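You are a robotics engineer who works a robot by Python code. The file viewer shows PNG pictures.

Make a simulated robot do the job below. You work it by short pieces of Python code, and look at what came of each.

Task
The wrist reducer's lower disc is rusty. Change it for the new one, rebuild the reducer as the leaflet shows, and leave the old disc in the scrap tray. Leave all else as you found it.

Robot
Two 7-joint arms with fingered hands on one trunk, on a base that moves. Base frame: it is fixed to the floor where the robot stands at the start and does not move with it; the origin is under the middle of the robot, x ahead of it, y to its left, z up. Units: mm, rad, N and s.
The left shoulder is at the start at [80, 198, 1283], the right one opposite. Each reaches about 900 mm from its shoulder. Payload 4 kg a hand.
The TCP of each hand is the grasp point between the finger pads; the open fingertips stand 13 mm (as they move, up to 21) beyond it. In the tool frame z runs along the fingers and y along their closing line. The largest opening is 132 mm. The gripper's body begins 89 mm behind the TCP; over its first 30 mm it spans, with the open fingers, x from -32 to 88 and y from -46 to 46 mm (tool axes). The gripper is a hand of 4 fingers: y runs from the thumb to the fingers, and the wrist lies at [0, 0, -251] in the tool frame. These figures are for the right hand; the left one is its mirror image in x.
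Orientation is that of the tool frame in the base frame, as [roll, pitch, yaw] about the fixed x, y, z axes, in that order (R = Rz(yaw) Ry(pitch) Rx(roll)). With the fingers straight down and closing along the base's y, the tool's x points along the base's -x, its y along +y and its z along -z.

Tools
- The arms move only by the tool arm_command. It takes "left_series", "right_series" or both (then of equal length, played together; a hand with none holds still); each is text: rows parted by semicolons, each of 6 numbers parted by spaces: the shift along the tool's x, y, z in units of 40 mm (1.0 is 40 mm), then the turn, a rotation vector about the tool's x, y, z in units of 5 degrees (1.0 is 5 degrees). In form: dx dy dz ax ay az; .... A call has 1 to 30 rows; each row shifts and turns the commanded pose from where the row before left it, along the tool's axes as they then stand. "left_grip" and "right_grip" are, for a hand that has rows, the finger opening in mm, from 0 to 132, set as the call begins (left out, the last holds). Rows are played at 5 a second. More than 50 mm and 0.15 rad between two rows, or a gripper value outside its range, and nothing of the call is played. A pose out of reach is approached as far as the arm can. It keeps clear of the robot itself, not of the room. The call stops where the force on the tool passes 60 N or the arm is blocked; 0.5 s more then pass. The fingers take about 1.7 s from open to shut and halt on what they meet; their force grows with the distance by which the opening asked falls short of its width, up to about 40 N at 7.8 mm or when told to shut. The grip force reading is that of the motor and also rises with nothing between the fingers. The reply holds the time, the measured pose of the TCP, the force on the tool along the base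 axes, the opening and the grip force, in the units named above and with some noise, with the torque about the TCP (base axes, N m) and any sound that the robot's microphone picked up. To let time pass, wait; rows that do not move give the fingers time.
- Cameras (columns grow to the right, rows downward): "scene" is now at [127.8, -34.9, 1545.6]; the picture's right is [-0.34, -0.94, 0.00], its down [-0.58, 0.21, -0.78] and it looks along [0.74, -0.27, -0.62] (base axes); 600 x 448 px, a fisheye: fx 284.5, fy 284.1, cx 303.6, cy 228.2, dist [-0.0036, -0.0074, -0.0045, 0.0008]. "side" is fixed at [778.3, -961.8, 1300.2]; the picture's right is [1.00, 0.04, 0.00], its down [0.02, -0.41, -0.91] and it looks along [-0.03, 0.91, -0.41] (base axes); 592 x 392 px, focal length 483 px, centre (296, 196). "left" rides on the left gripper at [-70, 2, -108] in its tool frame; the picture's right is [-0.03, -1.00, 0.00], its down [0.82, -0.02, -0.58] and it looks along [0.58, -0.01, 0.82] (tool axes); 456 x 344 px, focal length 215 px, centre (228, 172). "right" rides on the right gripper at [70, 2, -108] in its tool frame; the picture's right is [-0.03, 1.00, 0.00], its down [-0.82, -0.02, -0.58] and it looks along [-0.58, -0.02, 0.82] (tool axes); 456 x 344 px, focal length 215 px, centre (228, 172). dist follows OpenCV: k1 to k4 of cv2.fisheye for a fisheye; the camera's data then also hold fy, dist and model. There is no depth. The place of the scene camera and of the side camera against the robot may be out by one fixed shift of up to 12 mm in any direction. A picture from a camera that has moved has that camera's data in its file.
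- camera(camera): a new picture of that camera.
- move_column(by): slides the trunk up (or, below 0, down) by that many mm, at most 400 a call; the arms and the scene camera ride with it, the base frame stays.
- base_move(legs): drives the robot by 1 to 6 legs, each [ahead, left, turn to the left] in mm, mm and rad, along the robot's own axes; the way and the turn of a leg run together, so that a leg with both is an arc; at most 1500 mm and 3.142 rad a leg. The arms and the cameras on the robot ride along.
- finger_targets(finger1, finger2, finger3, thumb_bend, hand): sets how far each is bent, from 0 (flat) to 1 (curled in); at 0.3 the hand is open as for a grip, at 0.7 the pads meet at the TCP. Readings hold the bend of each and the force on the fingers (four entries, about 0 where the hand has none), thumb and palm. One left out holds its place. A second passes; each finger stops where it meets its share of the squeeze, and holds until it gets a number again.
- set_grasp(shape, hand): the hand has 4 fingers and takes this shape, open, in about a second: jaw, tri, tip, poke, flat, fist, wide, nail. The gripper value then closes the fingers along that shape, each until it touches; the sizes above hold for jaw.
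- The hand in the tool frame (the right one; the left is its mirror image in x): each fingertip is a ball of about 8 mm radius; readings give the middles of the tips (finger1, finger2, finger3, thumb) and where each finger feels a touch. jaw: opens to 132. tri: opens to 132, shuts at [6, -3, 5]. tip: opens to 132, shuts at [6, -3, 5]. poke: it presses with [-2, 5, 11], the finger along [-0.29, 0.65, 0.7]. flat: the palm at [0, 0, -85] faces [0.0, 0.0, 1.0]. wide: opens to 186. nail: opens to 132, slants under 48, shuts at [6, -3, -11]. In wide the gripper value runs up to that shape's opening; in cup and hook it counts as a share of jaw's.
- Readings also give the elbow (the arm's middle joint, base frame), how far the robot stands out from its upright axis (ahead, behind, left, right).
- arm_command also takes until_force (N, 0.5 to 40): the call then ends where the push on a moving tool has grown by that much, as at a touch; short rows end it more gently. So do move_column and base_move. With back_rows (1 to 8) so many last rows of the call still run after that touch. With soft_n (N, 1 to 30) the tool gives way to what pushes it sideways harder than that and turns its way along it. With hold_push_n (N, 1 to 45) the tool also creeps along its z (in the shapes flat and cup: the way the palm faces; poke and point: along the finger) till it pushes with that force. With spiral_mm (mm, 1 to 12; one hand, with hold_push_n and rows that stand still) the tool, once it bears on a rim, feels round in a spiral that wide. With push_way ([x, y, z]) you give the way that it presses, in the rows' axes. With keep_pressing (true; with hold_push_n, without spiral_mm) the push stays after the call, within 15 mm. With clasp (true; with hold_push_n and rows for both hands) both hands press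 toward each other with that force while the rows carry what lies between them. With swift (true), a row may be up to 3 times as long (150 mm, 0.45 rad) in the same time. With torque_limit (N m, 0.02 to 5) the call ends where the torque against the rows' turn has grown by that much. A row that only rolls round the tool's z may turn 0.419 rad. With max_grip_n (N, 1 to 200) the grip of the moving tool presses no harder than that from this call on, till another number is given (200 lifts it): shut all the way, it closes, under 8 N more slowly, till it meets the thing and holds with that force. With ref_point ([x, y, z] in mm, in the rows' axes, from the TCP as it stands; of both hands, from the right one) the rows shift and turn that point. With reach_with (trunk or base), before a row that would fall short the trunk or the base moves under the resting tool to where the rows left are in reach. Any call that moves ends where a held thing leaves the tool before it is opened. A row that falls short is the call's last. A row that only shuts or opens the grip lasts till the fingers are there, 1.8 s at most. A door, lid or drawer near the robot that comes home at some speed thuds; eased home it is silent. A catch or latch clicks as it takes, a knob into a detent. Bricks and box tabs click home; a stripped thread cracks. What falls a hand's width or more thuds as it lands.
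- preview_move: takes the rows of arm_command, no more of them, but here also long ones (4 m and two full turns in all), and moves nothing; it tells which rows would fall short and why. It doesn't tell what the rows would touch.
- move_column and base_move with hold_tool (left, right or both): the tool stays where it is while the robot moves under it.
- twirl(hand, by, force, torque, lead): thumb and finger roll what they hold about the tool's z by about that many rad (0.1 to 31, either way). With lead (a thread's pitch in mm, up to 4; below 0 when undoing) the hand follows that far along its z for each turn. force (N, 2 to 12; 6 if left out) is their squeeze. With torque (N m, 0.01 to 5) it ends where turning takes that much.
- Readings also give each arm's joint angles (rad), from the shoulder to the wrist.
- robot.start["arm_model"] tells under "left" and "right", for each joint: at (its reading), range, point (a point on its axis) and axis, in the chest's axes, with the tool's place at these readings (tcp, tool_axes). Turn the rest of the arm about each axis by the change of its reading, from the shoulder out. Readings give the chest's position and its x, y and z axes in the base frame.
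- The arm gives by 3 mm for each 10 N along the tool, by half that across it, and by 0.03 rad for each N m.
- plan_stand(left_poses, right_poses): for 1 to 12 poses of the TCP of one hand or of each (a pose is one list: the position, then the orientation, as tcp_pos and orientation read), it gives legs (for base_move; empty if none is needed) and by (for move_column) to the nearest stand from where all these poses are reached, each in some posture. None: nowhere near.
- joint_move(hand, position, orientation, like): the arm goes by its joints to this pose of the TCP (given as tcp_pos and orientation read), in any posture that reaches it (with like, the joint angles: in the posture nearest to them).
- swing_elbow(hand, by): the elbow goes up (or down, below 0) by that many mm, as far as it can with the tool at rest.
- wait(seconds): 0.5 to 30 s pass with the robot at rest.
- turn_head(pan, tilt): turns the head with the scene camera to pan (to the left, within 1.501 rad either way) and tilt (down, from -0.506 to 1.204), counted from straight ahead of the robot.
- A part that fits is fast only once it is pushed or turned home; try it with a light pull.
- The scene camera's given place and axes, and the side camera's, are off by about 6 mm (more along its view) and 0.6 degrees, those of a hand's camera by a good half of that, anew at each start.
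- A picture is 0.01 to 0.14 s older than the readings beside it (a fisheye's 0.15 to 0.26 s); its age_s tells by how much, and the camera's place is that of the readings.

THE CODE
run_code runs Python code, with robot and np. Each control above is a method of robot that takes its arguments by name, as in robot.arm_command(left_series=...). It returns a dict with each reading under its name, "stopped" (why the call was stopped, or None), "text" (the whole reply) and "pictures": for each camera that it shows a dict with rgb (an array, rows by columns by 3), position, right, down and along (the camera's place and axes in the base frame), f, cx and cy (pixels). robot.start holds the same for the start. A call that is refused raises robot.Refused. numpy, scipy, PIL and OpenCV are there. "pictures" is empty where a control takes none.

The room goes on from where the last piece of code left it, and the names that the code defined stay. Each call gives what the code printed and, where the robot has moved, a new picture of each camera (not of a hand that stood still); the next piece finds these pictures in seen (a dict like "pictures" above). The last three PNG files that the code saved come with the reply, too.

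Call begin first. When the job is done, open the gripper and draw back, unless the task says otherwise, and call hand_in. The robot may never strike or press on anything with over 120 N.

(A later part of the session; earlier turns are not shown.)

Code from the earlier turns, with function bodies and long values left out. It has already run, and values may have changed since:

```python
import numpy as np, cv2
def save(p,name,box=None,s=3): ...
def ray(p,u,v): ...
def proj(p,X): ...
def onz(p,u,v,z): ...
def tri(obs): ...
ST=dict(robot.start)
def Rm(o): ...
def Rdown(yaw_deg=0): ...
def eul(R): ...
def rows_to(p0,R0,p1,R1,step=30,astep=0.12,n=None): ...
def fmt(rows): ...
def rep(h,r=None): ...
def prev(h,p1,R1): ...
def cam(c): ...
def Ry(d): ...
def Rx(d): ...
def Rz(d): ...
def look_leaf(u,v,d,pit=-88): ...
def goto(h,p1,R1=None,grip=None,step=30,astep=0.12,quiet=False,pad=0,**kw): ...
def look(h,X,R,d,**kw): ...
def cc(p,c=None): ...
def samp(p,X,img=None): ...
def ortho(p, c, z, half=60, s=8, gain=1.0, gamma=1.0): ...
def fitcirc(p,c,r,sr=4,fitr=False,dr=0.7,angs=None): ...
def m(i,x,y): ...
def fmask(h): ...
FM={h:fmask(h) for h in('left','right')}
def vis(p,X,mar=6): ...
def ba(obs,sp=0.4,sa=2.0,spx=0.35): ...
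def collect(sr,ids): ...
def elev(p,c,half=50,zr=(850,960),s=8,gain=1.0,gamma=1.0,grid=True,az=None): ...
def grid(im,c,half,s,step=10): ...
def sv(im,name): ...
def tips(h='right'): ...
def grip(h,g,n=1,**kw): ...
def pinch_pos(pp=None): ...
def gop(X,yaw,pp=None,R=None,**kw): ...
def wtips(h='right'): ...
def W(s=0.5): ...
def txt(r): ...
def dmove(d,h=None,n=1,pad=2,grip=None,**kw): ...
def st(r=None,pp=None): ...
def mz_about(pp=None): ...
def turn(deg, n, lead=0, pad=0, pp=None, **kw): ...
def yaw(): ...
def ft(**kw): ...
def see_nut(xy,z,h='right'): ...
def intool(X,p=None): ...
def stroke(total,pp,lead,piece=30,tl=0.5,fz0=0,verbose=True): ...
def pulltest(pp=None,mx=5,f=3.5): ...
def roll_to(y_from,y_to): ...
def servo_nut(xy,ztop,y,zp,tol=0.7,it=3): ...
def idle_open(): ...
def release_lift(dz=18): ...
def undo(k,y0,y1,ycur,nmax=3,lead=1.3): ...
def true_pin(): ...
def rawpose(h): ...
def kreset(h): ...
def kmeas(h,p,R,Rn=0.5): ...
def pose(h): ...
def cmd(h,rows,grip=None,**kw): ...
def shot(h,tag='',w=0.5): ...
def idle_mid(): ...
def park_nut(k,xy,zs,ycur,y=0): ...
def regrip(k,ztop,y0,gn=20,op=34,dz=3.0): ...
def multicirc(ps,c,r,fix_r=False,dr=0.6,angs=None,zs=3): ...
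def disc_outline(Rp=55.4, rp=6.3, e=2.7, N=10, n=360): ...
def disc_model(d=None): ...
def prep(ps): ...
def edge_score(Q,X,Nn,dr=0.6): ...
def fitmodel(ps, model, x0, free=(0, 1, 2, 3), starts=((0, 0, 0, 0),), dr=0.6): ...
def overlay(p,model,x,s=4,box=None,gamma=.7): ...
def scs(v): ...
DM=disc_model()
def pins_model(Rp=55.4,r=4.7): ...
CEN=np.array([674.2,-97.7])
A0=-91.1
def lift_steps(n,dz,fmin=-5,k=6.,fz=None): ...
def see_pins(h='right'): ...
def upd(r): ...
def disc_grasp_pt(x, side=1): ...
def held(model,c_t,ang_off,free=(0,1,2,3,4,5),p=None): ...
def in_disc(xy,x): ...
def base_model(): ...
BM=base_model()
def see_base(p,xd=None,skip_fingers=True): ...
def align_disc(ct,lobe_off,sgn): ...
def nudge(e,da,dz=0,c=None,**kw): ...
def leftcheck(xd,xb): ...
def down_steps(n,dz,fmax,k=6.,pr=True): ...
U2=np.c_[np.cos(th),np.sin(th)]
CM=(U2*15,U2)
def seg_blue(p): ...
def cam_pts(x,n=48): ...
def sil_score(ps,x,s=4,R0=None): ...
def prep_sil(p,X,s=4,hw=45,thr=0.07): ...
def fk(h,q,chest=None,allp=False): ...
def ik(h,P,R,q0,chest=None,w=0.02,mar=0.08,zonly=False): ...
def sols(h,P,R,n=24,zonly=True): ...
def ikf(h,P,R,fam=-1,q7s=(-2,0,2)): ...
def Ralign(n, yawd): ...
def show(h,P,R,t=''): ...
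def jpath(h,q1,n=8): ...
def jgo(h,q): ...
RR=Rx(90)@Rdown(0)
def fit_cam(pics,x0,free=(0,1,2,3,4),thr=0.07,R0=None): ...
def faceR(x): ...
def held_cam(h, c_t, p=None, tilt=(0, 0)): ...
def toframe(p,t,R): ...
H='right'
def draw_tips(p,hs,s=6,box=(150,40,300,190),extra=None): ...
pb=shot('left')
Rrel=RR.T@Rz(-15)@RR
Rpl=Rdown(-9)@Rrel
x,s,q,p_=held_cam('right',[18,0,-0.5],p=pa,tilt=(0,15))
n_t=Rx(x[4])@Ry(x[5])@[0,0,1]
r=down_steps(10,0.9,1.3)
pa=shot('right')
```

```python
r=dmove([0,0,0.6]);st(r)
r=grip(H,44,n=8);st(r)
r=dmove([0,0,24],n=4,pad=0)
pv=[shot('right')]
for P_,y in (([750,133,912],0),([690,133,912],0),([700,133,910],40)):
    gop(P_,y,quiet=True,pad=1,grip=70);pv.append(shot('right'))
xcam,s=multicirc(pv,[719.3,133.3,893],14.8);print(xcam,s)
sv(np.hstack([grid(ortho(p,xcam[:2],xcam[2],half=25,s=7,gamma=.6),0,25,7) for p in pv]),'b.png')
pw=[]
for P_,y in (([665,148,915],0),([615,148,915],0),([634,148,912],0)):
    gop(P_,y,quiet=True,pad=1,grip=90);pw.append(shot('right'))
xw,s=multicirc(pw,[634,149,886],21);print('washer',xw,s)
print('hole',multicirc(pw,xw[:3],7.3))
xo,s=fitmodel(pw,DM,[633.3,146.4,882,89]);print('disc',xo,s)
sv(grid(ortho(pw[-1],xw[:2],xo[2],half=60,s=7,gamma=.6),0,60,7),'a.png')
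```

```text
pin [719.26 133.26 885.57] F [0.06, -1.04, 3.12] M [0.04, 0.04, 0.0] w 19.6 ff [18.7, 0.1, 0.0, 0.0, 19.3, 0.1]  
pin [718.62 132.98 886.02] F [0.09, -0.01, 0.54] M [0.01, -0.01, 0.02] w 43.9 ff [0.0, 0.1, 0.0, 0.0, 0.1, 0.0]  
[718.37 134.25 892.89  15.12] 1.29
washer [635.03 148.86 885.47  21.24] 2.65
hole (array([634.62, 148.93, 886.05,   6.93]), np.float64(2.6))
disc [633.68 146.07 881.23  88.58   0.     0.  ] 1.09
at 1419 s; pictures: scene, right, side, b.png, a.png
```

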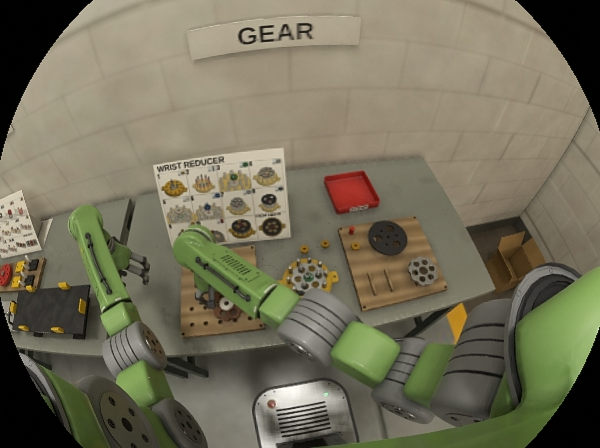

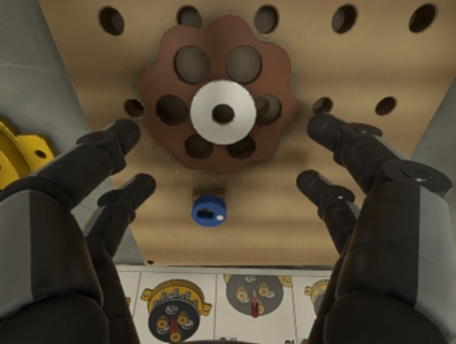

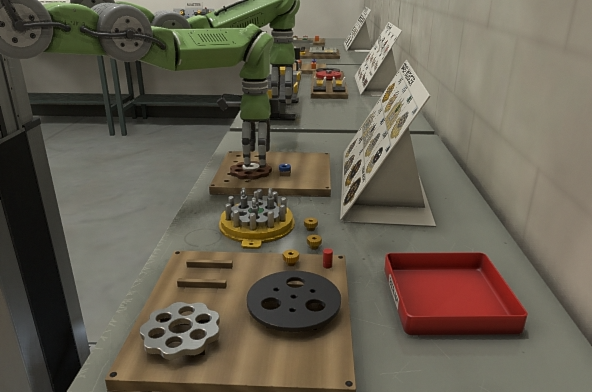

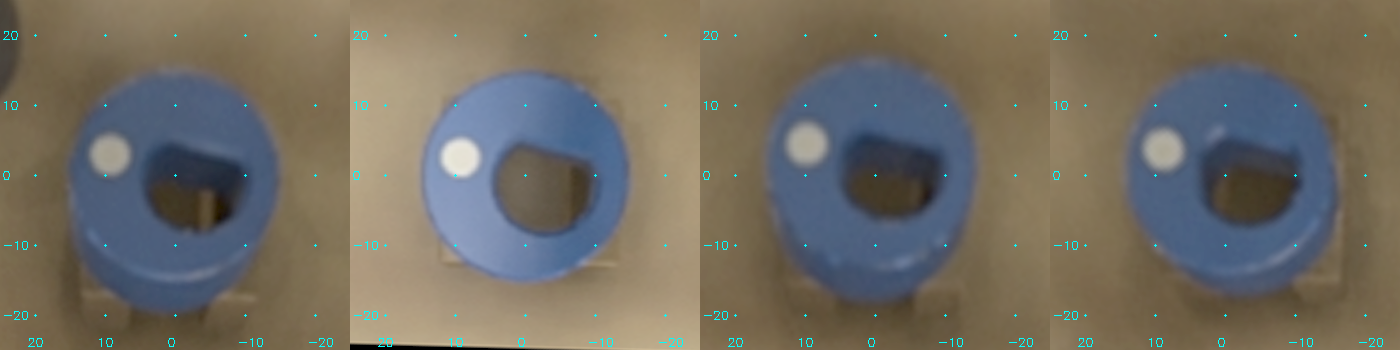

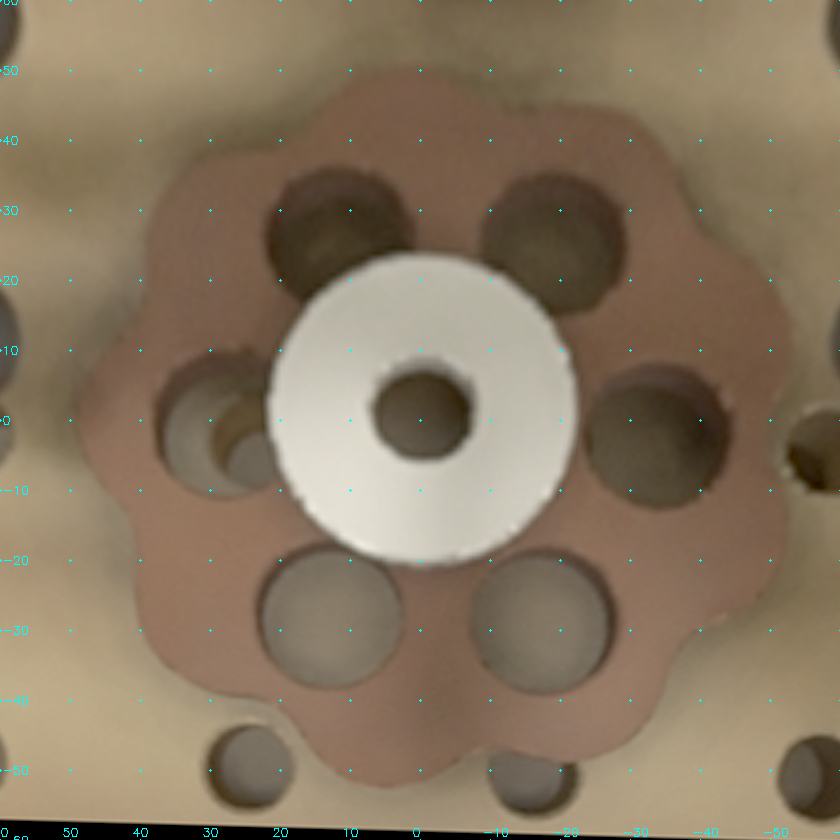

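```python
def Rt(y,tilt): return Rdown(y)@(RR.T@Rz(-tilt)@RR)
yw=58.6;Rw=Rt(yw,14);print(Rw.round(2))
wc=np.array([634.8,148.9]);dc=xo[:2];ax=np.array([np.cos(np.radians(yw+90)),np.sin(np.radians(yw+90))]);lat=np.array([ax[1],-ax[0]])
print('offset along',(wc-dc)@ax,'lateral',(wc-dc)@lat)
pc=wc-lat*1.2
r=gop([*pc,905],0,R=Rw,grip=48,quiet=True,pad=5);st(r)
r=gop([*pc,895],0,R=Rw,quiet=True,pad=2,step=3,until_force=3);st(r);print(tips(),ST['right_joint angles'])
pa=shot('right');c,_,s=fitcirc(pa,[*wc,885.6],21.2,sr=2);xo2,s2=fitmodel([pa],DM,xo,free=(0,1,3));print(c,xo2,(c[:2]-pinch_pos()[:2])@ax,(c[:2]-pinch_pos()[:2])@lat)
sv(draw_tips(pa,['right'],box=(140,50,320,200)),'a.png')
```

```text
[[-0.51 -0.85  0.13]
 [-0.83  0.52  0.21]
 [-0.24  0.   -0.97]]
offset along 0.5226741726292714 lateral 2.999992334230884
pin [634.37 147.64 905.12] F [0.14, 0.15, 0.08] M [-0.02, -0.03, 0.03] w 47.9 ff [0.0, 0.0, 0.0, 0.0, 0.0, 0.0]  
pin [633.48 148.39 894.6 ] F [0.13, -0.2, -0.32] M [0.01, -0.02, 0.02] w 47.9 ff [0.0, 0.1, 0.0, 0.0, 0.0, 0.1]  
[[ 18.3  31.2   5.4]
 [-18.5  31.3   4.9]
 [-17.5 -31.7   5.3]
 [ 18.4 -31.8   5.1]] [-0.752, -0.099, 1.045, 0.668, 0.56, -1.642, -1.349]
[635.48 149.09 885.6 ] [634.29 145.55 881.23  88.48   0.     0.  ] -1.4622449733522918 2.186284878731796
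at 1424 s; pictures: scene, right, side, a.png
```

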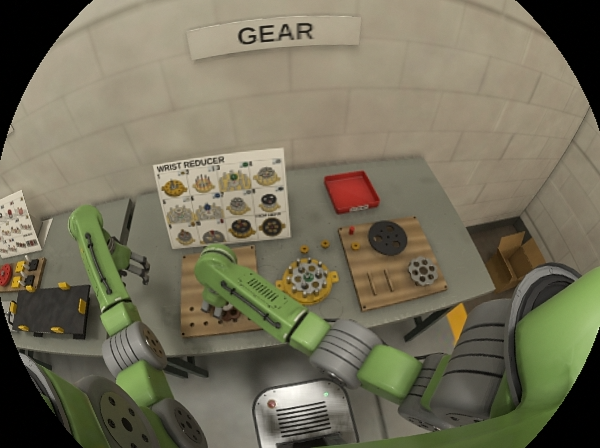

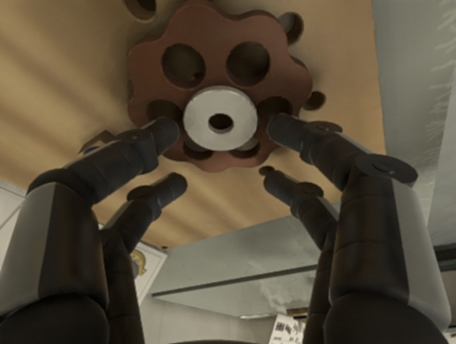

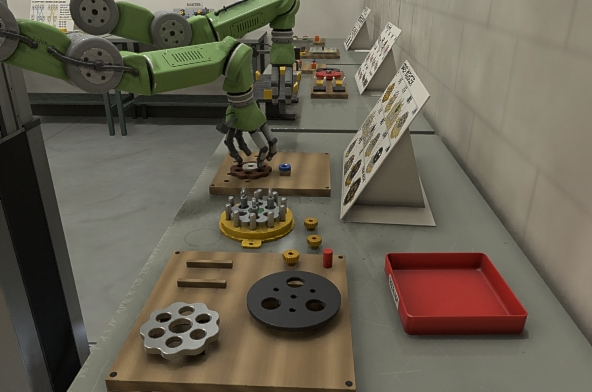

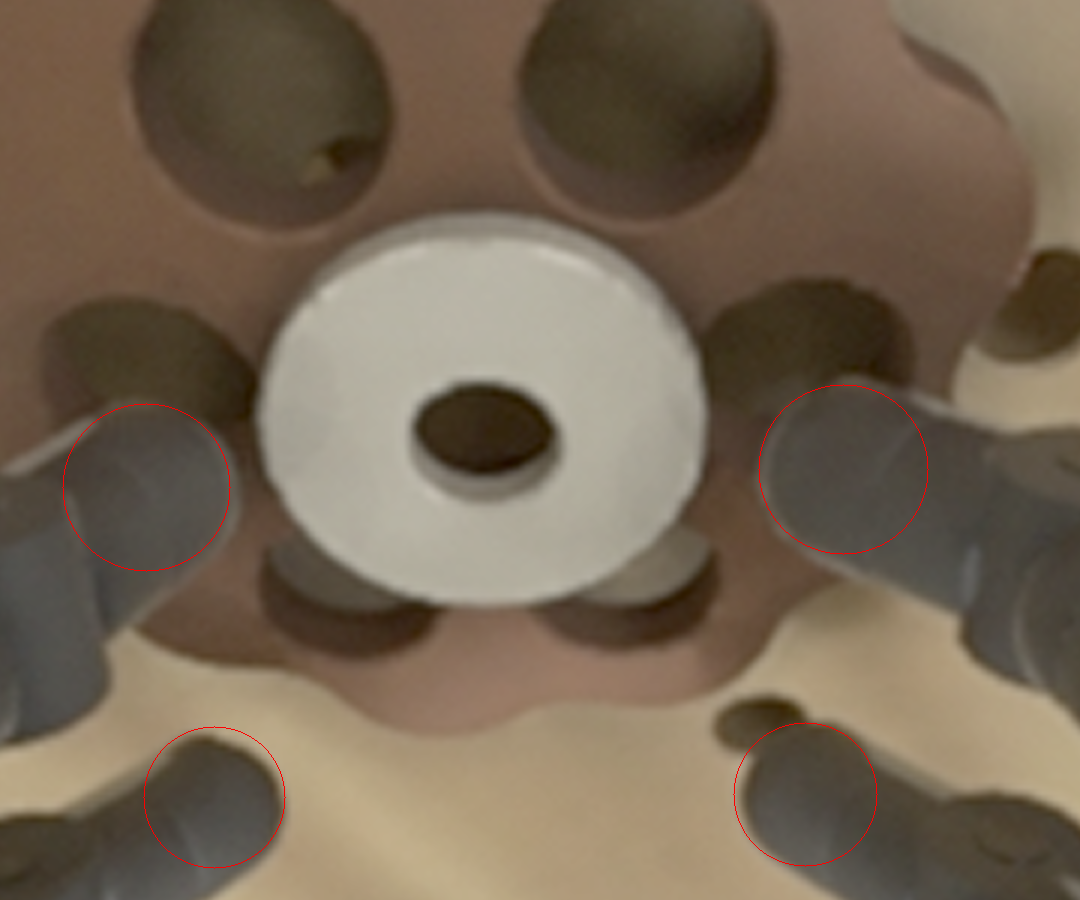

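```python
r=dmove([*(-1.5*ax+0.7*lat),-4],n=2);st(r)
pa=shot('right');c,_,s=fitcirc(pa,[*wc,885.6],21.2,sr=2);e=c[:2]-pinch_pos()[:2];print(e@ax,e@lat)
if abs(e@ax)>0.6: r=dmove([*((e@ax)*ax),0]);st(r)
n=int(round((pinch_pos()[2]-883.3)/0.9))
r=down_steps(n,0.9,1.2)
print([l for l in r['text'].split('\n') if 'touch' in l],tips())
pa=shot('right');c,_,s=fitcirc(pa,[*wc,885.6],21.2,sr=2);e=c[:2]-pinch_pos()[:2];print(e@ax,e@lat)
sv(draw_tips(pa,['right'],box=(140,50,320,200)),'a.png')
```

```text
pin [634.63 147.67 889.94] F [-0.25, 0.01, 0.08] M [0.01, 0.01, 0.0] w 47.9 ff [0.1, 0.1, 0.0, 0.0, 0.0, 0.0]  
0.8532376117356469 0.9155411416711765
pin [633.94 148.11 889.93] F [-0.25, 0.39, 0.3] M [-0.01, 0.0, -0.01] w 47.9 ff [0.0, 0.0, 0.1, 0.1, 0.0, 0.0]  
pin [633.83 148.1  889.01] F [0.07, 0.35, -0.23] M [-0.02, 0.02, 0.01] w 47.9 ff [0.0, 0.0, 0.0, 0.0, 0.0, 0.0]  
pin [633.91 148.29 888.31] F [0.06, 0.28, 0.7] M [0.01, 0.0, 0.02] w 47.9 ff [0.0, 0.0, 0.0, 0.0, 0.0, 0.0]  
pin [633.88 148.46 887.52] F [-0.15, -0.2, -0.32] M [0.0, 0.0, -0.01] w 47.9 ff [0.0, 0.0, 0.0, 0.1, 0.0, 0.0]  
pin [633.76 148.4  886.76] F [-0.1, 0.02, 0.35] M [0.01, -0.01, 0.02] w 47.9 ff [0.0, 0.0, 0.1, 0.0, 0.0, 0.0]  
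pin [633.7  148.57 885.84] F [0.24, -0.11, -0.31] M [0.0, -0.02, 0.01] w 47.9 ff [0.1, 0.0, 0.0, 0.1, 0.0, 0.0]  
pin [633.76 148.4  884.65] F [-0.31, 0.01, -0.04] M [-0.02, -0.04, 0.01] w 47.9 ff [0.0, 0.0, 0.0, 0.1, 0.0, 0.1]  
pin [633.84 148.33 883.7 ] F [0.09, -0.21, 0.0] M [-0.02, 0.01, -0.01] w 47.9 ff [0.0, 0.0, 0.1, 0.1, 0.0, 0.1]  
[] [[ 18.3  31.2   5.4]
 [-18.5  31.3   4.9]
 [-17.5 -31.7   5.3]
 [ 18.4 -31.8   5.1]]
0.35750939008997684 1.1041904151826138
at 1432 s; pictures: scene, right, side, a.png
```

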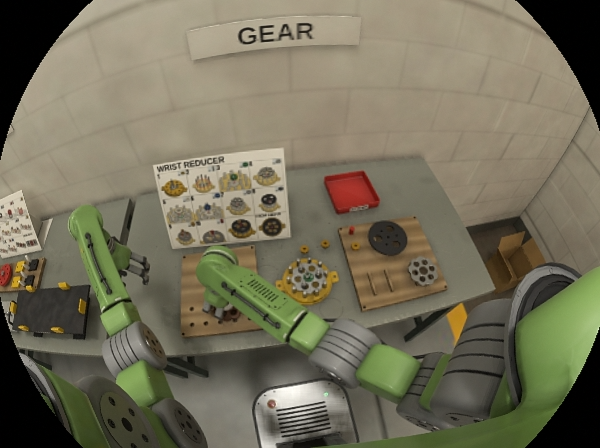

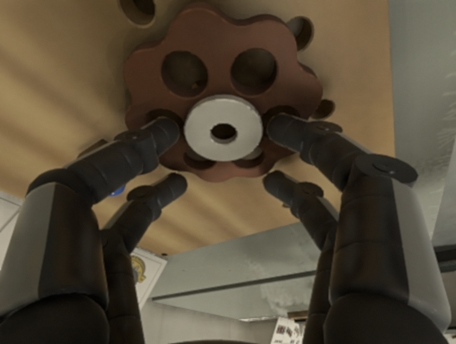

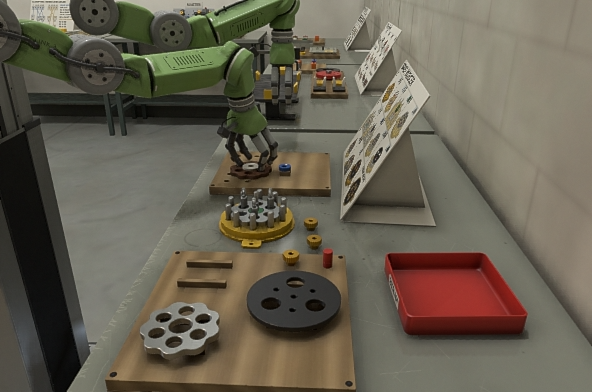

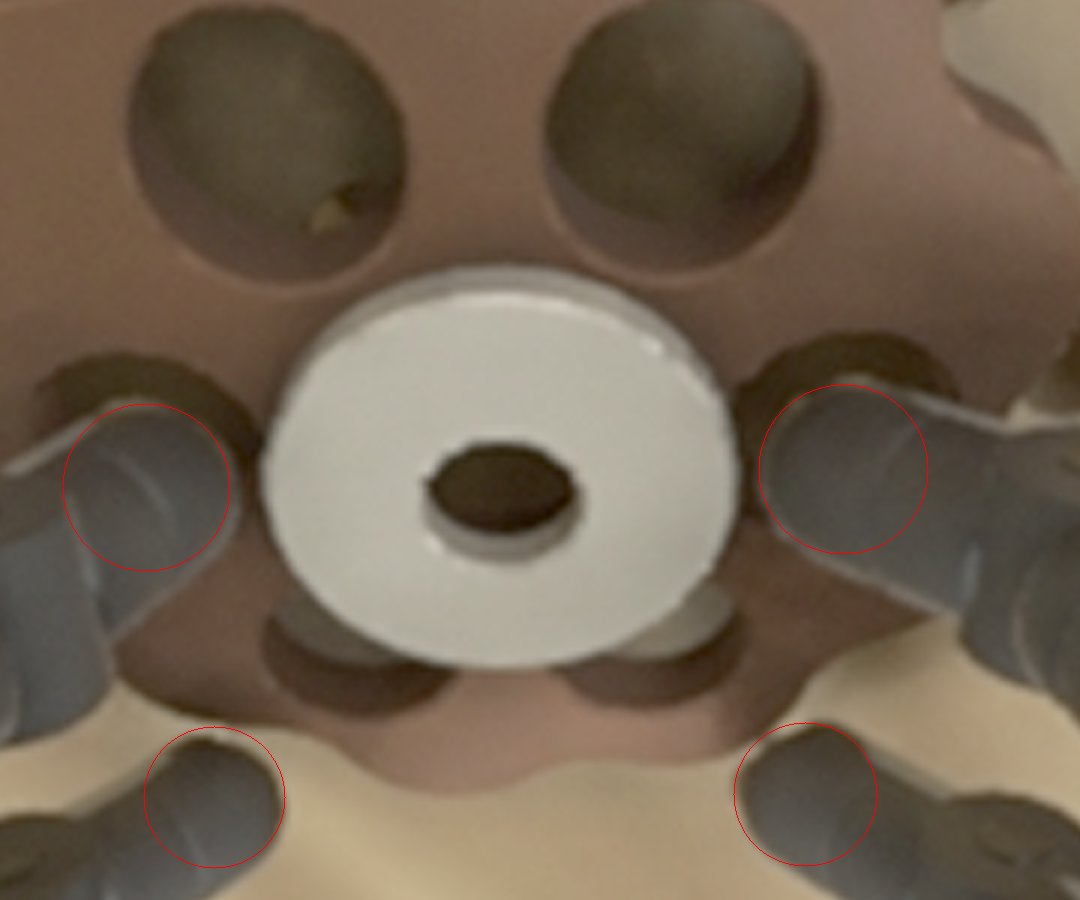

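```python
r=grip(H,0,n=12,max_grip_n=7);st(r);print([l for l in r['text'].split('\n') if 'touch' in l],tips())
pa=shot('right')
for i in range(4):
    r=dmove([0,0,1.1]);st(r)
print([l for l in r['text'].split('\n') if 'touch' in l],tips())
pb=shot('right')
sv(np.hstack([draw_tips(p,[],s=5,box=(150,40,300,200)) for p in (pa,pb)]),'a.png')
```

```text
pin [633.89 148.28 883.71] F [-0.09, -0.12, 0.16] M [0.01, -0.01, 0.0] w 23.8 ff [5.6, 0.0, 0.0, 0.0, 6.0, 0.0]  
['right_touch: [[18.0, 21.8, 4.7], -, -, [18.2, -20.3, 4.3]]'] [[ 17.8  28.1   4.3]
 [-17.2   6.2   5. ]
 [-18.3  -5.2   5.3]
 [ 18.4 -25.6   4.5]]
pin [633.7  148.2  884.77] F [0.46, 0.25, 0.44] M [-0.01, -0.01, -0.03] w 23.8 ff [5.9, 0.1, 0.1, 0.0, 5.9, 0.1]  
pin [633.73 148.23 885.96] F [0.3, 0.04, -0.06] M [0.0, -0.01, 0.0] w 23.8 ff [5.9, 0.1, 0.1, 0.0, 6.0, 0.1]  
pin [633.73 148.23 887.06] F [0.14, -0.69, 0.07] M [0.0, -0.01, 0.0] w 23.8 ff [6.0, 0.1, 0.1, 0.0, 5.9, 0.0]  
pin [633.88 148.3  888.2 ] F [-0.19, 0.08, -0.4] M [0.05, -0.01, 0.0] w 23.8 ff [5.8, 0.0, 0.0, 0.0, 5.9, 0.0]  
['right_touch: [[18.7, 21.8, 4.9], -, -, [17.7, -20.7, 4.8]]'] [[ 17.7  27.3   5.1]
 [-17.2   6.2   5. ]
 [-18.3  -5.2   5.3]
 [ 18.4 -25.6   4.5]]
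at 1439 s; pictures: scene, right, side, a.png
```

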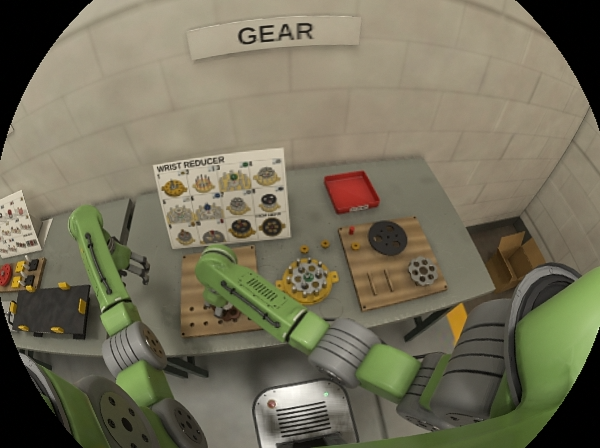

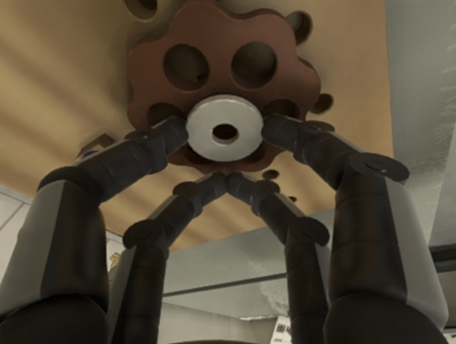

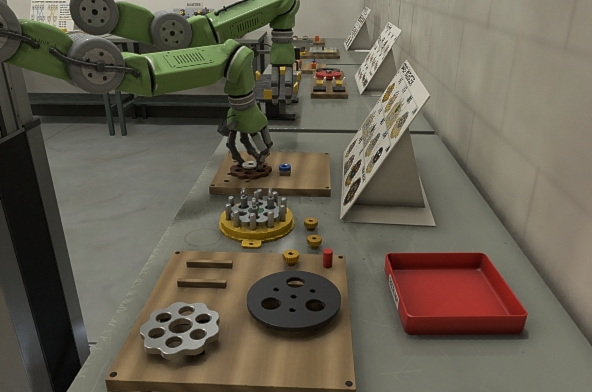

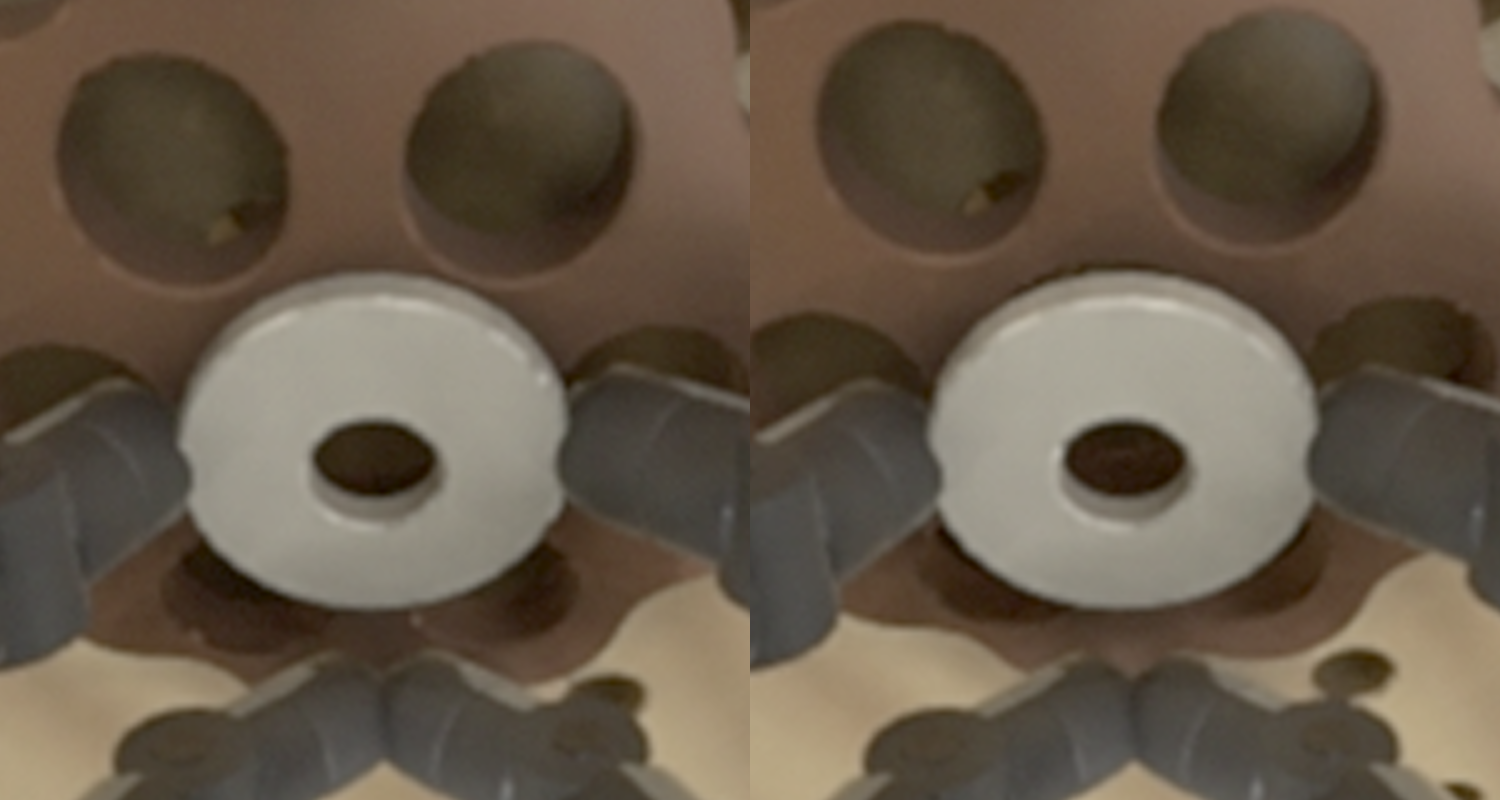

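```python
r=grip(H,0,n=5,max_grip_n=13);st(r)
r=idle_open();r=W(1.5);st(r);print([l for l in r['text'].split('\n') if 'touch' in l],tips())
r=dmove([0,0,12],n=3);st(r)
pb=shot('right')
WM=(np.vstack([U2*21.2,U2*7.1]),np.vstack([U2,U2]))
def held_w(p=None):
    p=p or shot(H);X=p['tcp']+p['R']@WT
    x,s=fitmodel([p],WM,[*X,0],free=(0,1,2,4,5),starts=((0,0,0,0),(0.7,0,0.7,0),(-0.7,0,-0.7,0)));return x,s,p
WT=np.array([17.,0.5,2.8]);x,s,_=held_w(pb);print(x,s,intool(x[:3],pb))
sv(overlay(pb,WM,x,s=7),'a.png')
```

```text
pin [634.11 148.44 888.21] F [-0.14, 0.12, -0.23] M [0.02, -0.01, 0.01] w 22.2 ff [11.5, 0.0, 0.0, 0.1, 11.5, 0.1]  
pin [634.11 148.44 888.21] F [0.21, 0.01, -0.12] M [0.0, 0.01, -0.02] w 36.9 ff [12.2, 0.0, 0.0, 0.1, 12.3, 0.0]  
['right_touch: [[18.3, 22.3, 5.3], -, -, [17.7, -20.2, 5.2]]'] [[ 17.7  27.3   5.1]
 [-18.3  77.8   3.4]
 [-17.8 -74.6   3.5]
 [ 18.3 -24.8   4.7]]
pin [634.24 148.58 900.37] F [-0.55, 0.25, -0.22] M [-0.03, -0.01, 0.02] w 36.9 ff [12.3, 0.0, 0.1, 0.1, 12.4, 0.0]  
[634.25 150.36 901.97   0.     0.27  -0.1 ] 2.05 [16.04  1.12  3.84]
at 1446 s; pictures: scene, right, side, a.png
```

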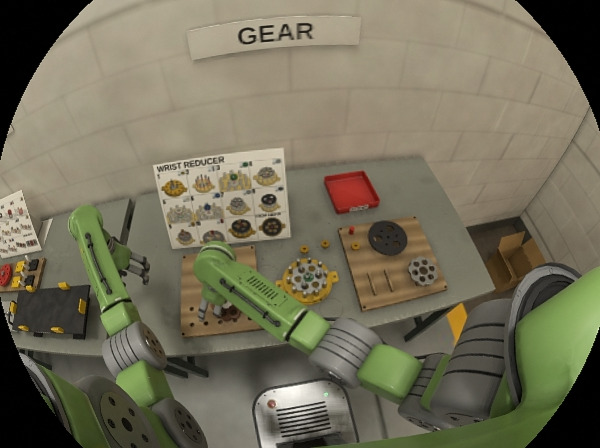

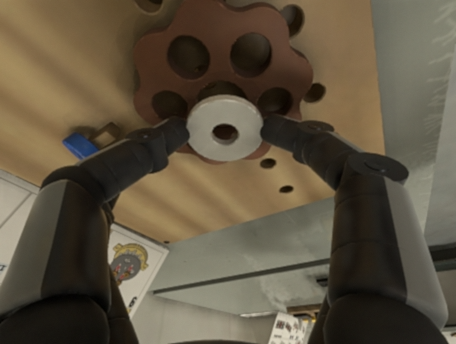

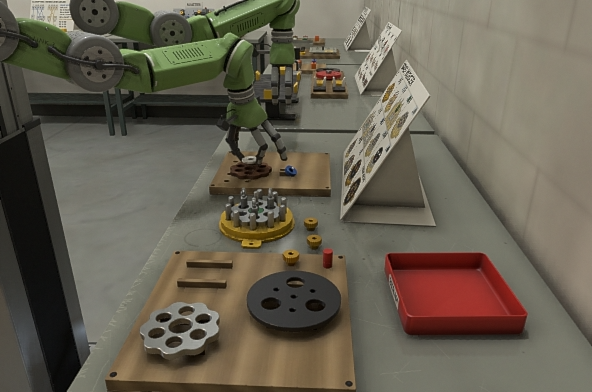

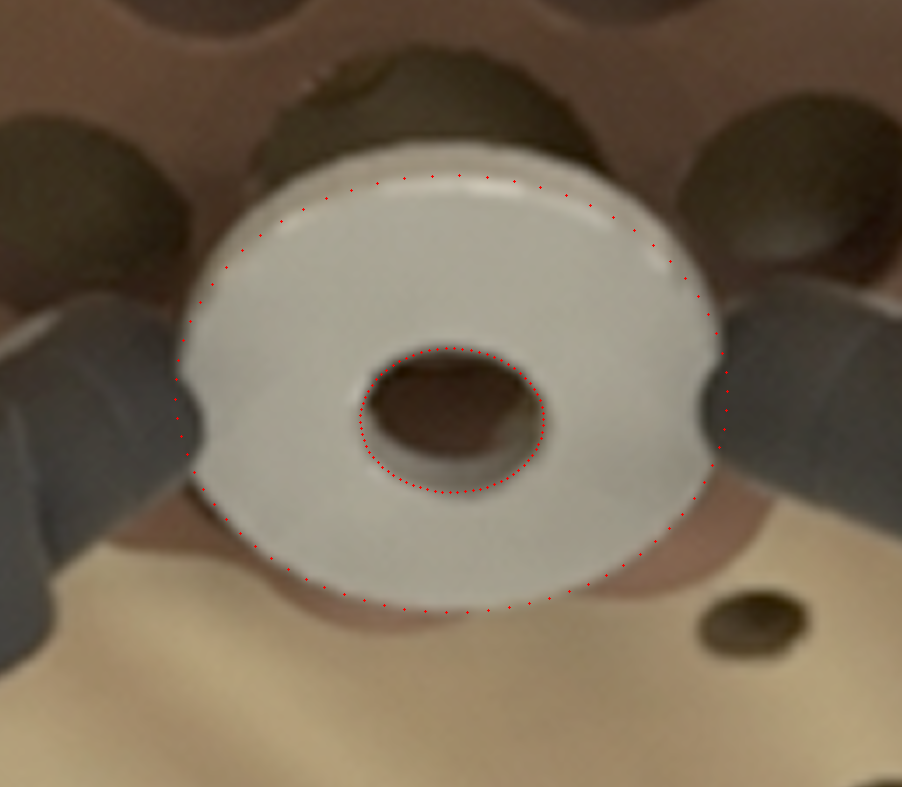

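```python
WT=intool(x[:3],pb)
r=dmove([0,0,35],n=3,pad=0)
r=gop([690,80,950],0,R=Rt(30,14),quiet=True,pad=2,step=15);st(r)
pa=shot('right');save(pa,'a.png',s=2)
ps_=cam('side');save(ps_,'b.png',(240,140,340,200),9)
```

```text
pin [689.7   80.18 950.95] F [0.15, -0.2, -0.17] M [0.0, -0.01, 0.01] w 36.9 ff [12.2, 0.0, 0.0, 0.1, 12.3, 0.0]
at 1450 s; pictures: scene, right, side, a.png, b.png
```

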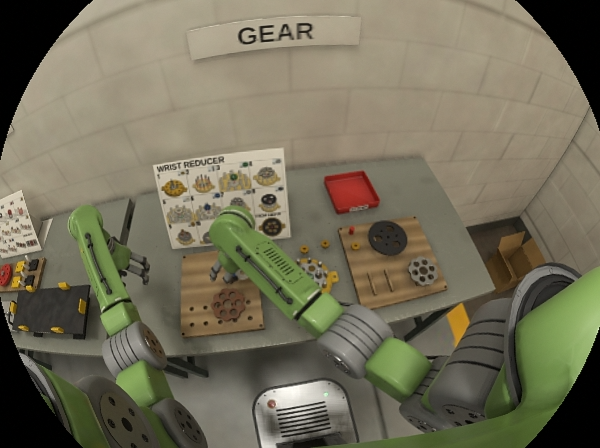

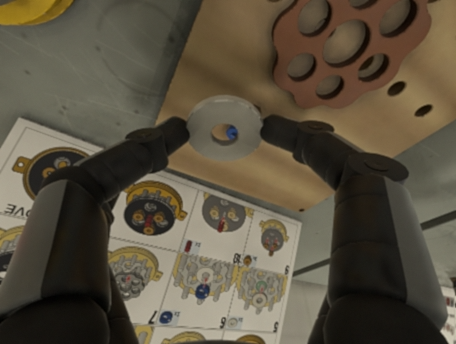

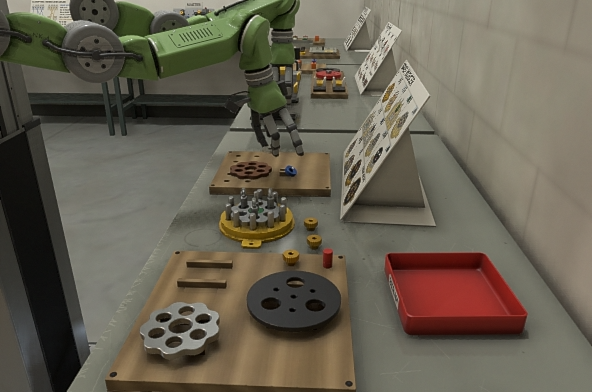

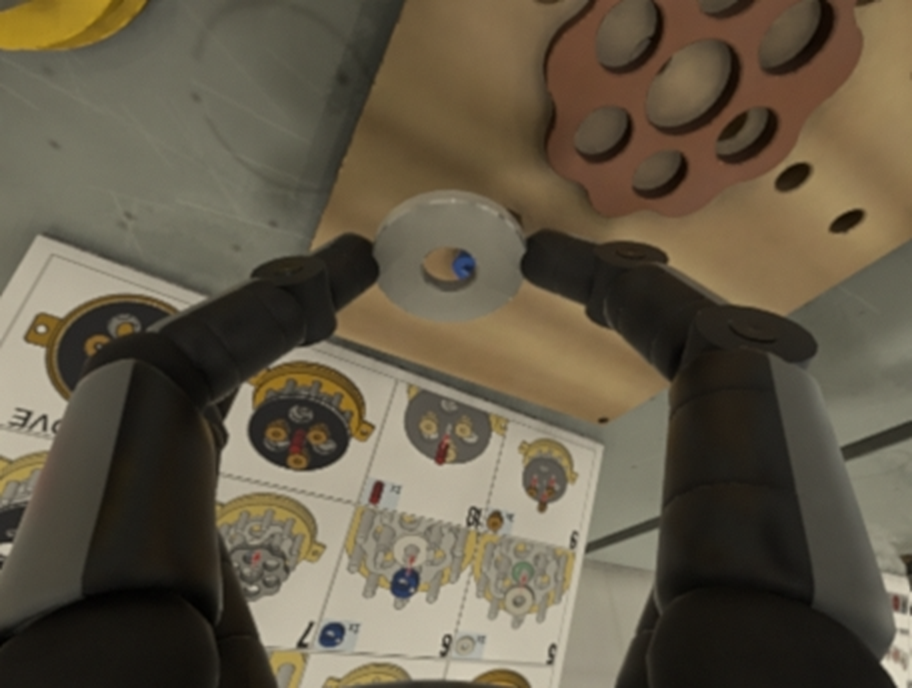

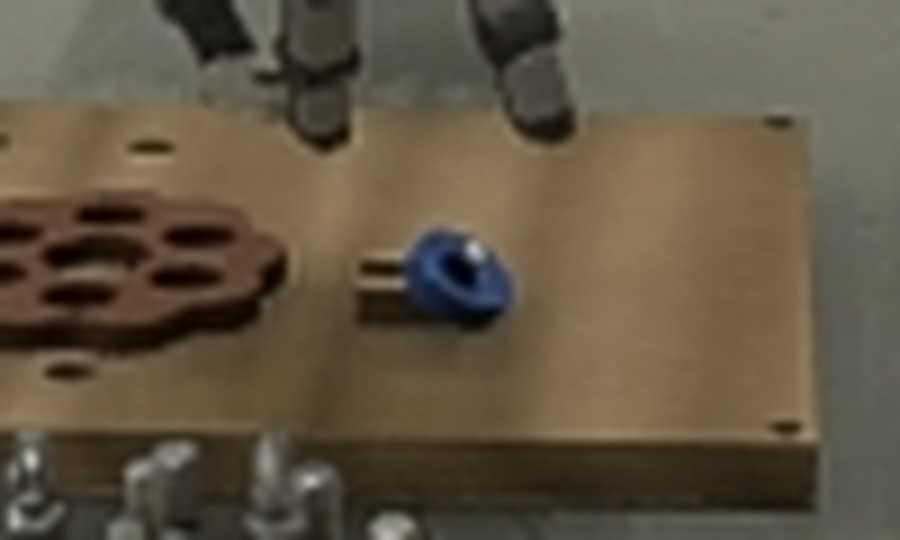

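```python
Rw=Rt(89,14)
r=gop([680,0,960],0,R=Rt(70,14),quiet=True,step=20);assert not r['stopped']
r=gop([*CEN,942],0,pp=WT,R=Rw,quiet=True,pad=2,step=15);st(r);assert not r['stopped']
print(ST['right_joint angles'],BM[0].shape,np.unique(BM[0][:,2].round(1)))
def base_fit(p,xw=None,rw=23,hw=14):
    q=cc(p);X=np.r_[CEN,905.2]+BM[0]@Rz(A0).T;o=q['position'];ok=np.ones(len(X),bool)
    if xw is not None:
        for z in (xw[2],xw[2]-5,xw[2]-10):
            t=(z-o[2])/(X[:,2]-o[2]);Y=o+(X-o)*t[:,None];ok&=~((np.linalg.norm(Y[:,:2]-xw[:2],axis=1)<rw)&(t<1))
    uv=proj(q,X)
    ok&=FM[np.clip(uv[:,1].astype(int),0,343),np.clip(uv[:,0].astype(int),0,455)]==0
    ok&=(uv[:,0]>2)&(uv[:,0]<453)&(uv[:,1]>2)&(uv[:,1]<341)
    M=(BM[0][ok],BM[1][ok]);x,s=fitmodel([p],M,[*CEN,905.2,A0],free=(0,1,3),starts=((0,0,0,0),(1,0,0,0),(-1,0,0,0),(0,1,0,0),(0,-1,0,0)))
    return x,s,M
FM=np.zeros((344,456),np.uint8)
cv2.fillPoly(FM,[np.array([(195,112),(165,112),(120,128),(60,168),(30,190),(0,290),(0,344),(150,344),(115,215),(170,175),(195,145)]),np.array([(255,110),(290,110),(340,120),(410,155),(456,300),(456,344),(300,344),(330,190),(290,160),(255,142)])],1)
pa=shot('right');xw,s,_=held_w(pa);xb,sb,M=base_fit(pa,xw);print(xw,s,xb,sb,len(M[0]),'err',xb[:2]-xw[:2])
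sv(overlay(pa,M,xb,s=4,box=(110,0,350,220)),'a.png')
```

```text
pin [675.93 -99.24 940.17] F [-0.02, -0.42, -0.1] M [0.0, -0.01, 0.0] w 36.9 ff [12.3, 0.0, 0.0, 0.0, 12.3, 0.0]  
[-0.134, -0.391, 1.267, 0.885, 0.972, -2.122, -2.217] (336, 3) [ 0.  21.8]
[674.64 -97.56 941.63   0.     1.04   0.42] 1.57 [673.79 -98.42 905.2  -90.85   0.     0.  ] 1.7 136 err [-0.85 -0.86]
at 1454 s; pictures: scene, right, side, a.png
```

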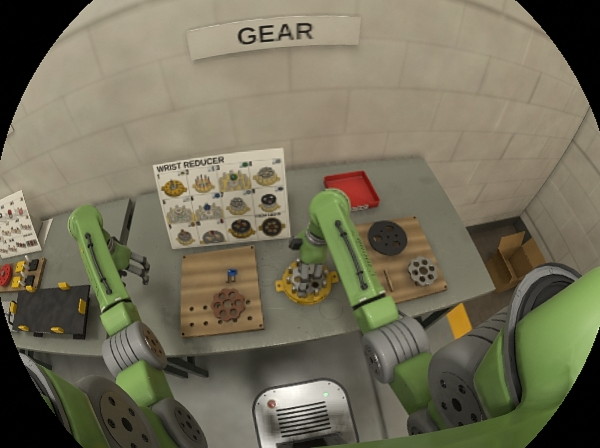

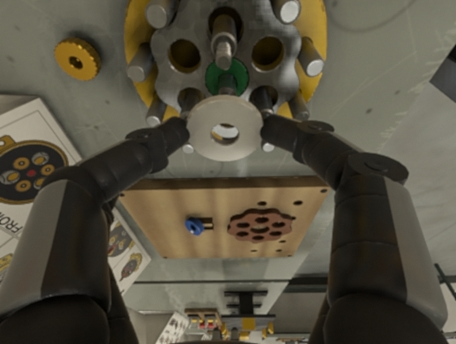

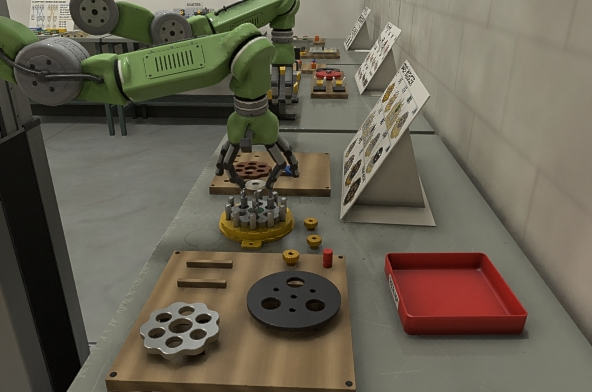

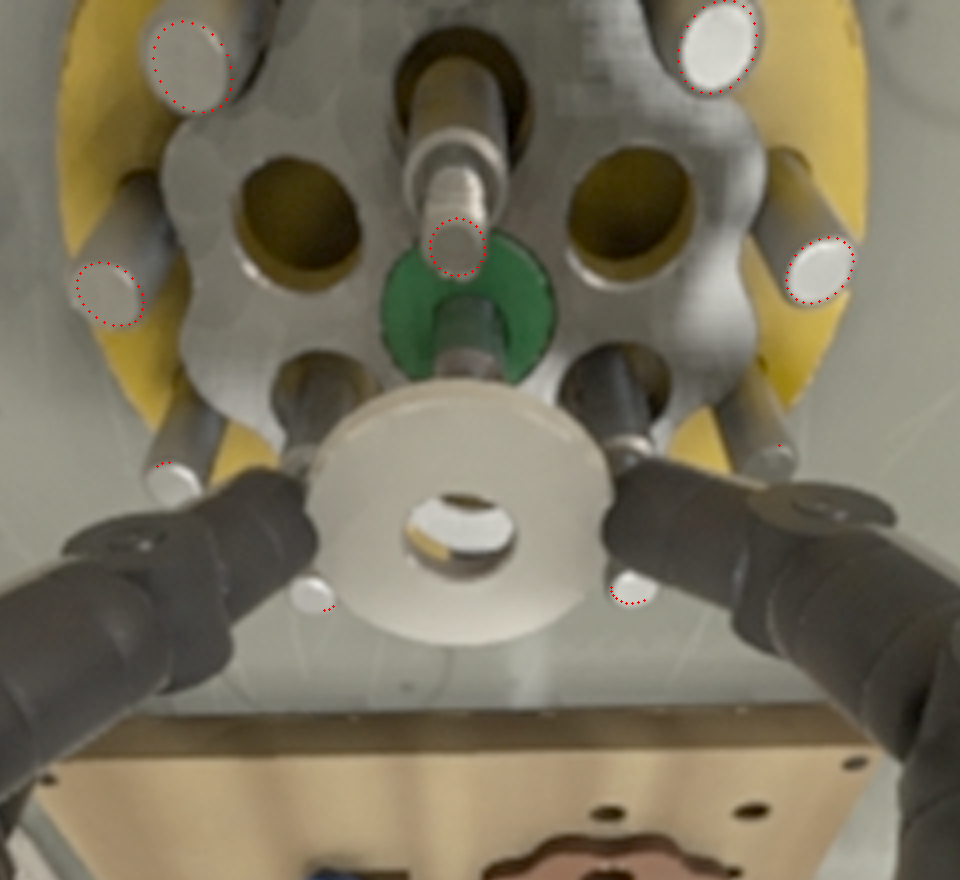

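```python
r=dmove([-0.85,-0.86,-8],n=3);st(r)
pa=shot('right');xw,s,_=held_w(pa);xb,sb,M=base_fit(pa,xw);print(xw,s,xb,sb,len(M[0]),'err',xb[:2]-xw[:2])
e=xb[:2]-xw[:2]
r=dmove([e[0]*.7,e[1]*.7,-(xw[2]-927.5)],n=6,until_force=2);st(r)
pa=shot('right');xw,s,_=held_w(pa);xb,sb,M=base_fit(pa,xw);print(xw,s,xb,sb,len(M[0]),'err',xb[:2]-xw[:2])
sv(grid(ortho(pa,xw[:2],927,half=36,s=12,gamma=.8),0,36,12,5),'a.png')
```

```text
pin [ 675.12 -100.08  932.46] F [0.0, -0.17, -0.48] M [-0.01, 0.02, -0.03] w 36.9 ff [12.3, 0.0, 0.0, 0.1, 12.3, 0.0]  
[673.71 -99.   934.5    0.    -0.06  -0.29] 1.74 [673.8  -98.33 905.2  -91.04   0.     0.  ] 1.73 187 err [0.1  0.66]
pin [675.47 -99.58 925.55] F [0.0, 0.01, 0.07] M [0.0, 0.01, 0.03] w 36.9 ff [12.4, 0.1, 0.0, 0.0, 12.3, 0.0]  
[674.13 -98.47 927.59   0.    -0.4   -0.58] 2.02 [673.98 -98.41 905.2  -91.05   0.     0.  ] 1.64 216 err [-0.15  0.06]
at 1458 s; pictures: scene, right, side, a.png
```

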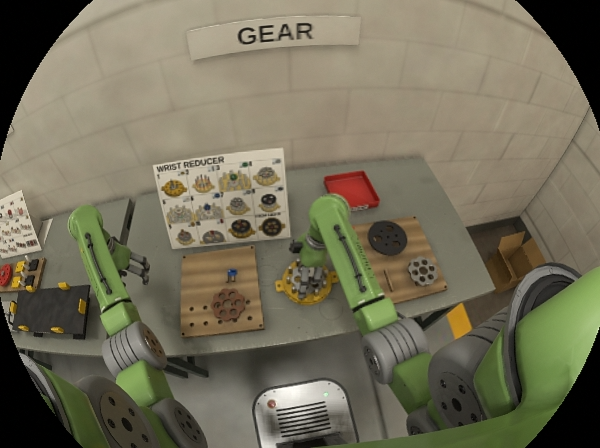

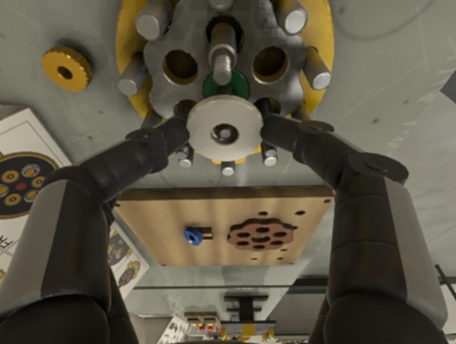

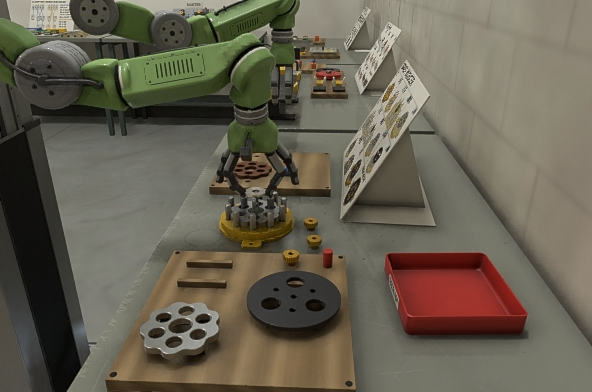

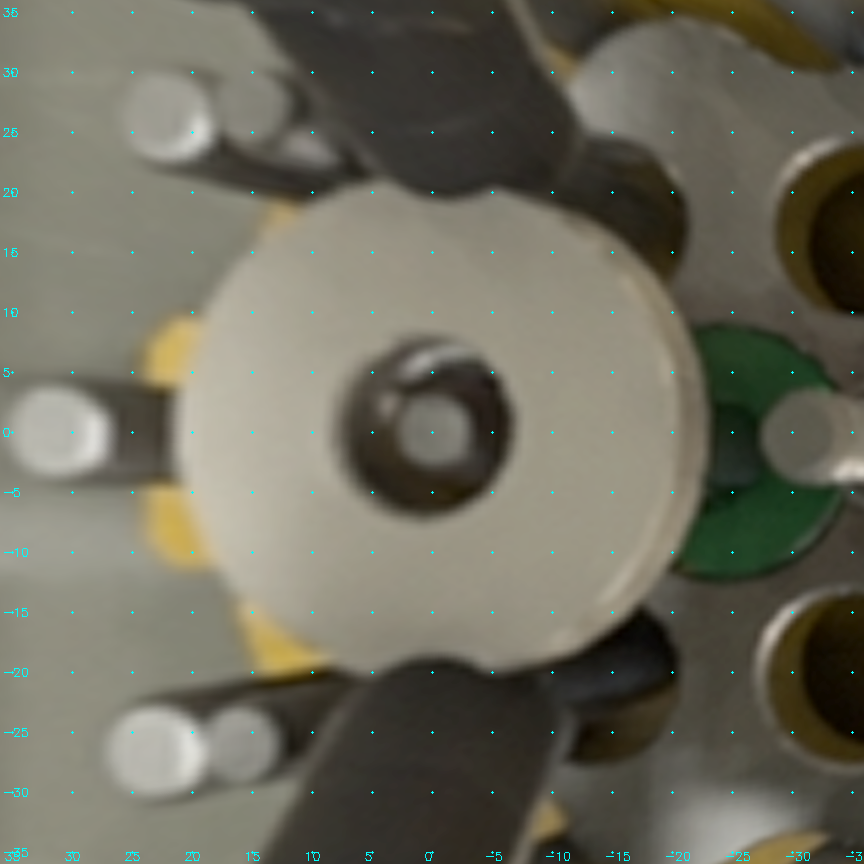

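```python
r=down_steps(8,2.0,1.5)
pa=shot('right');xw,s,_=held_w(pa);xb,sb,M=base_fit(pa,xw);print(xw,s,xb,sb,len(M[0]),'err',xb[:2]-xw[:2])
save(pa,'a.png',(128,30,328,210),5)
```

```text
pin [675.55 -99.33 923.38] F [-0.34, 0.21, -0.09] M [-0.04, 0.02, 0.03] w 36.9 ff [12.2, 0.1, 0.0, 0.0, 12.3, 0.0]  
pin [675.89 -99.5  921.26] F [0.04, -0.14, -0.21] M [-0.01, -0.02, 0.05] w 36.9 ff [12.3, 0.1, 0.1, 0.1, 12.3, 0.1]  
pin [675.9  -99.48 919.16] F [0.16, 0.51, 0.2] M [0.01, -0.01, -0.01] w 36.9 ff [12.3, 0.0, 0.0, 0.0, 12.4, 0.1]  
pin [675.9  -99.67 917.09] F [0.09, 0.0, 0.0] M [0.0, 0.01, 0.01] w 36.9 ff [12.3, 0.0, 0.0, 0.0, 12.3, 0.1]  
pin [675.97 -99.84 915.08] F [-0.05, 0.1, -0.15] M [-0.04, -0.03, -0.02] w 36.9 ff [12.3, 0.0, 0.1, 0.0, 12.3, 0.0]  
pin [676.21 -99.93 912.99] F [-0.02, 0.07, -0.07] M [0.0, 0.02, 0.02] w 36.9 ff [12.3, 0.1, 0.0, 0.1, 12.3, 0.1]  
pin [675.92 -99.89 911.03] F [0.31, -0.37, -0.28] M [0.0, 0.03, 0.01] w 36.9 ff [12.3, 0.1, 0.1, 0.0, 12.3, 0.0]  
pin [675.87 -99.66 908.98] F [-0.02, -0.25, -0.15] M [-0.01, 0.01, 0.0] w 36.9 ff [12.3, 0.0, 0.0, 0.0, 12.4, 0.0]  
[674.42 -98.08 910.91   0.     2.65  -0.9 ] 1.61 [674.4  -99.37 905.2  -91.15   0.     0.  ] 1.42 279 err [-0.02 -1.28]
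at 1464 s; pictures: scene, right, side, a.png
```

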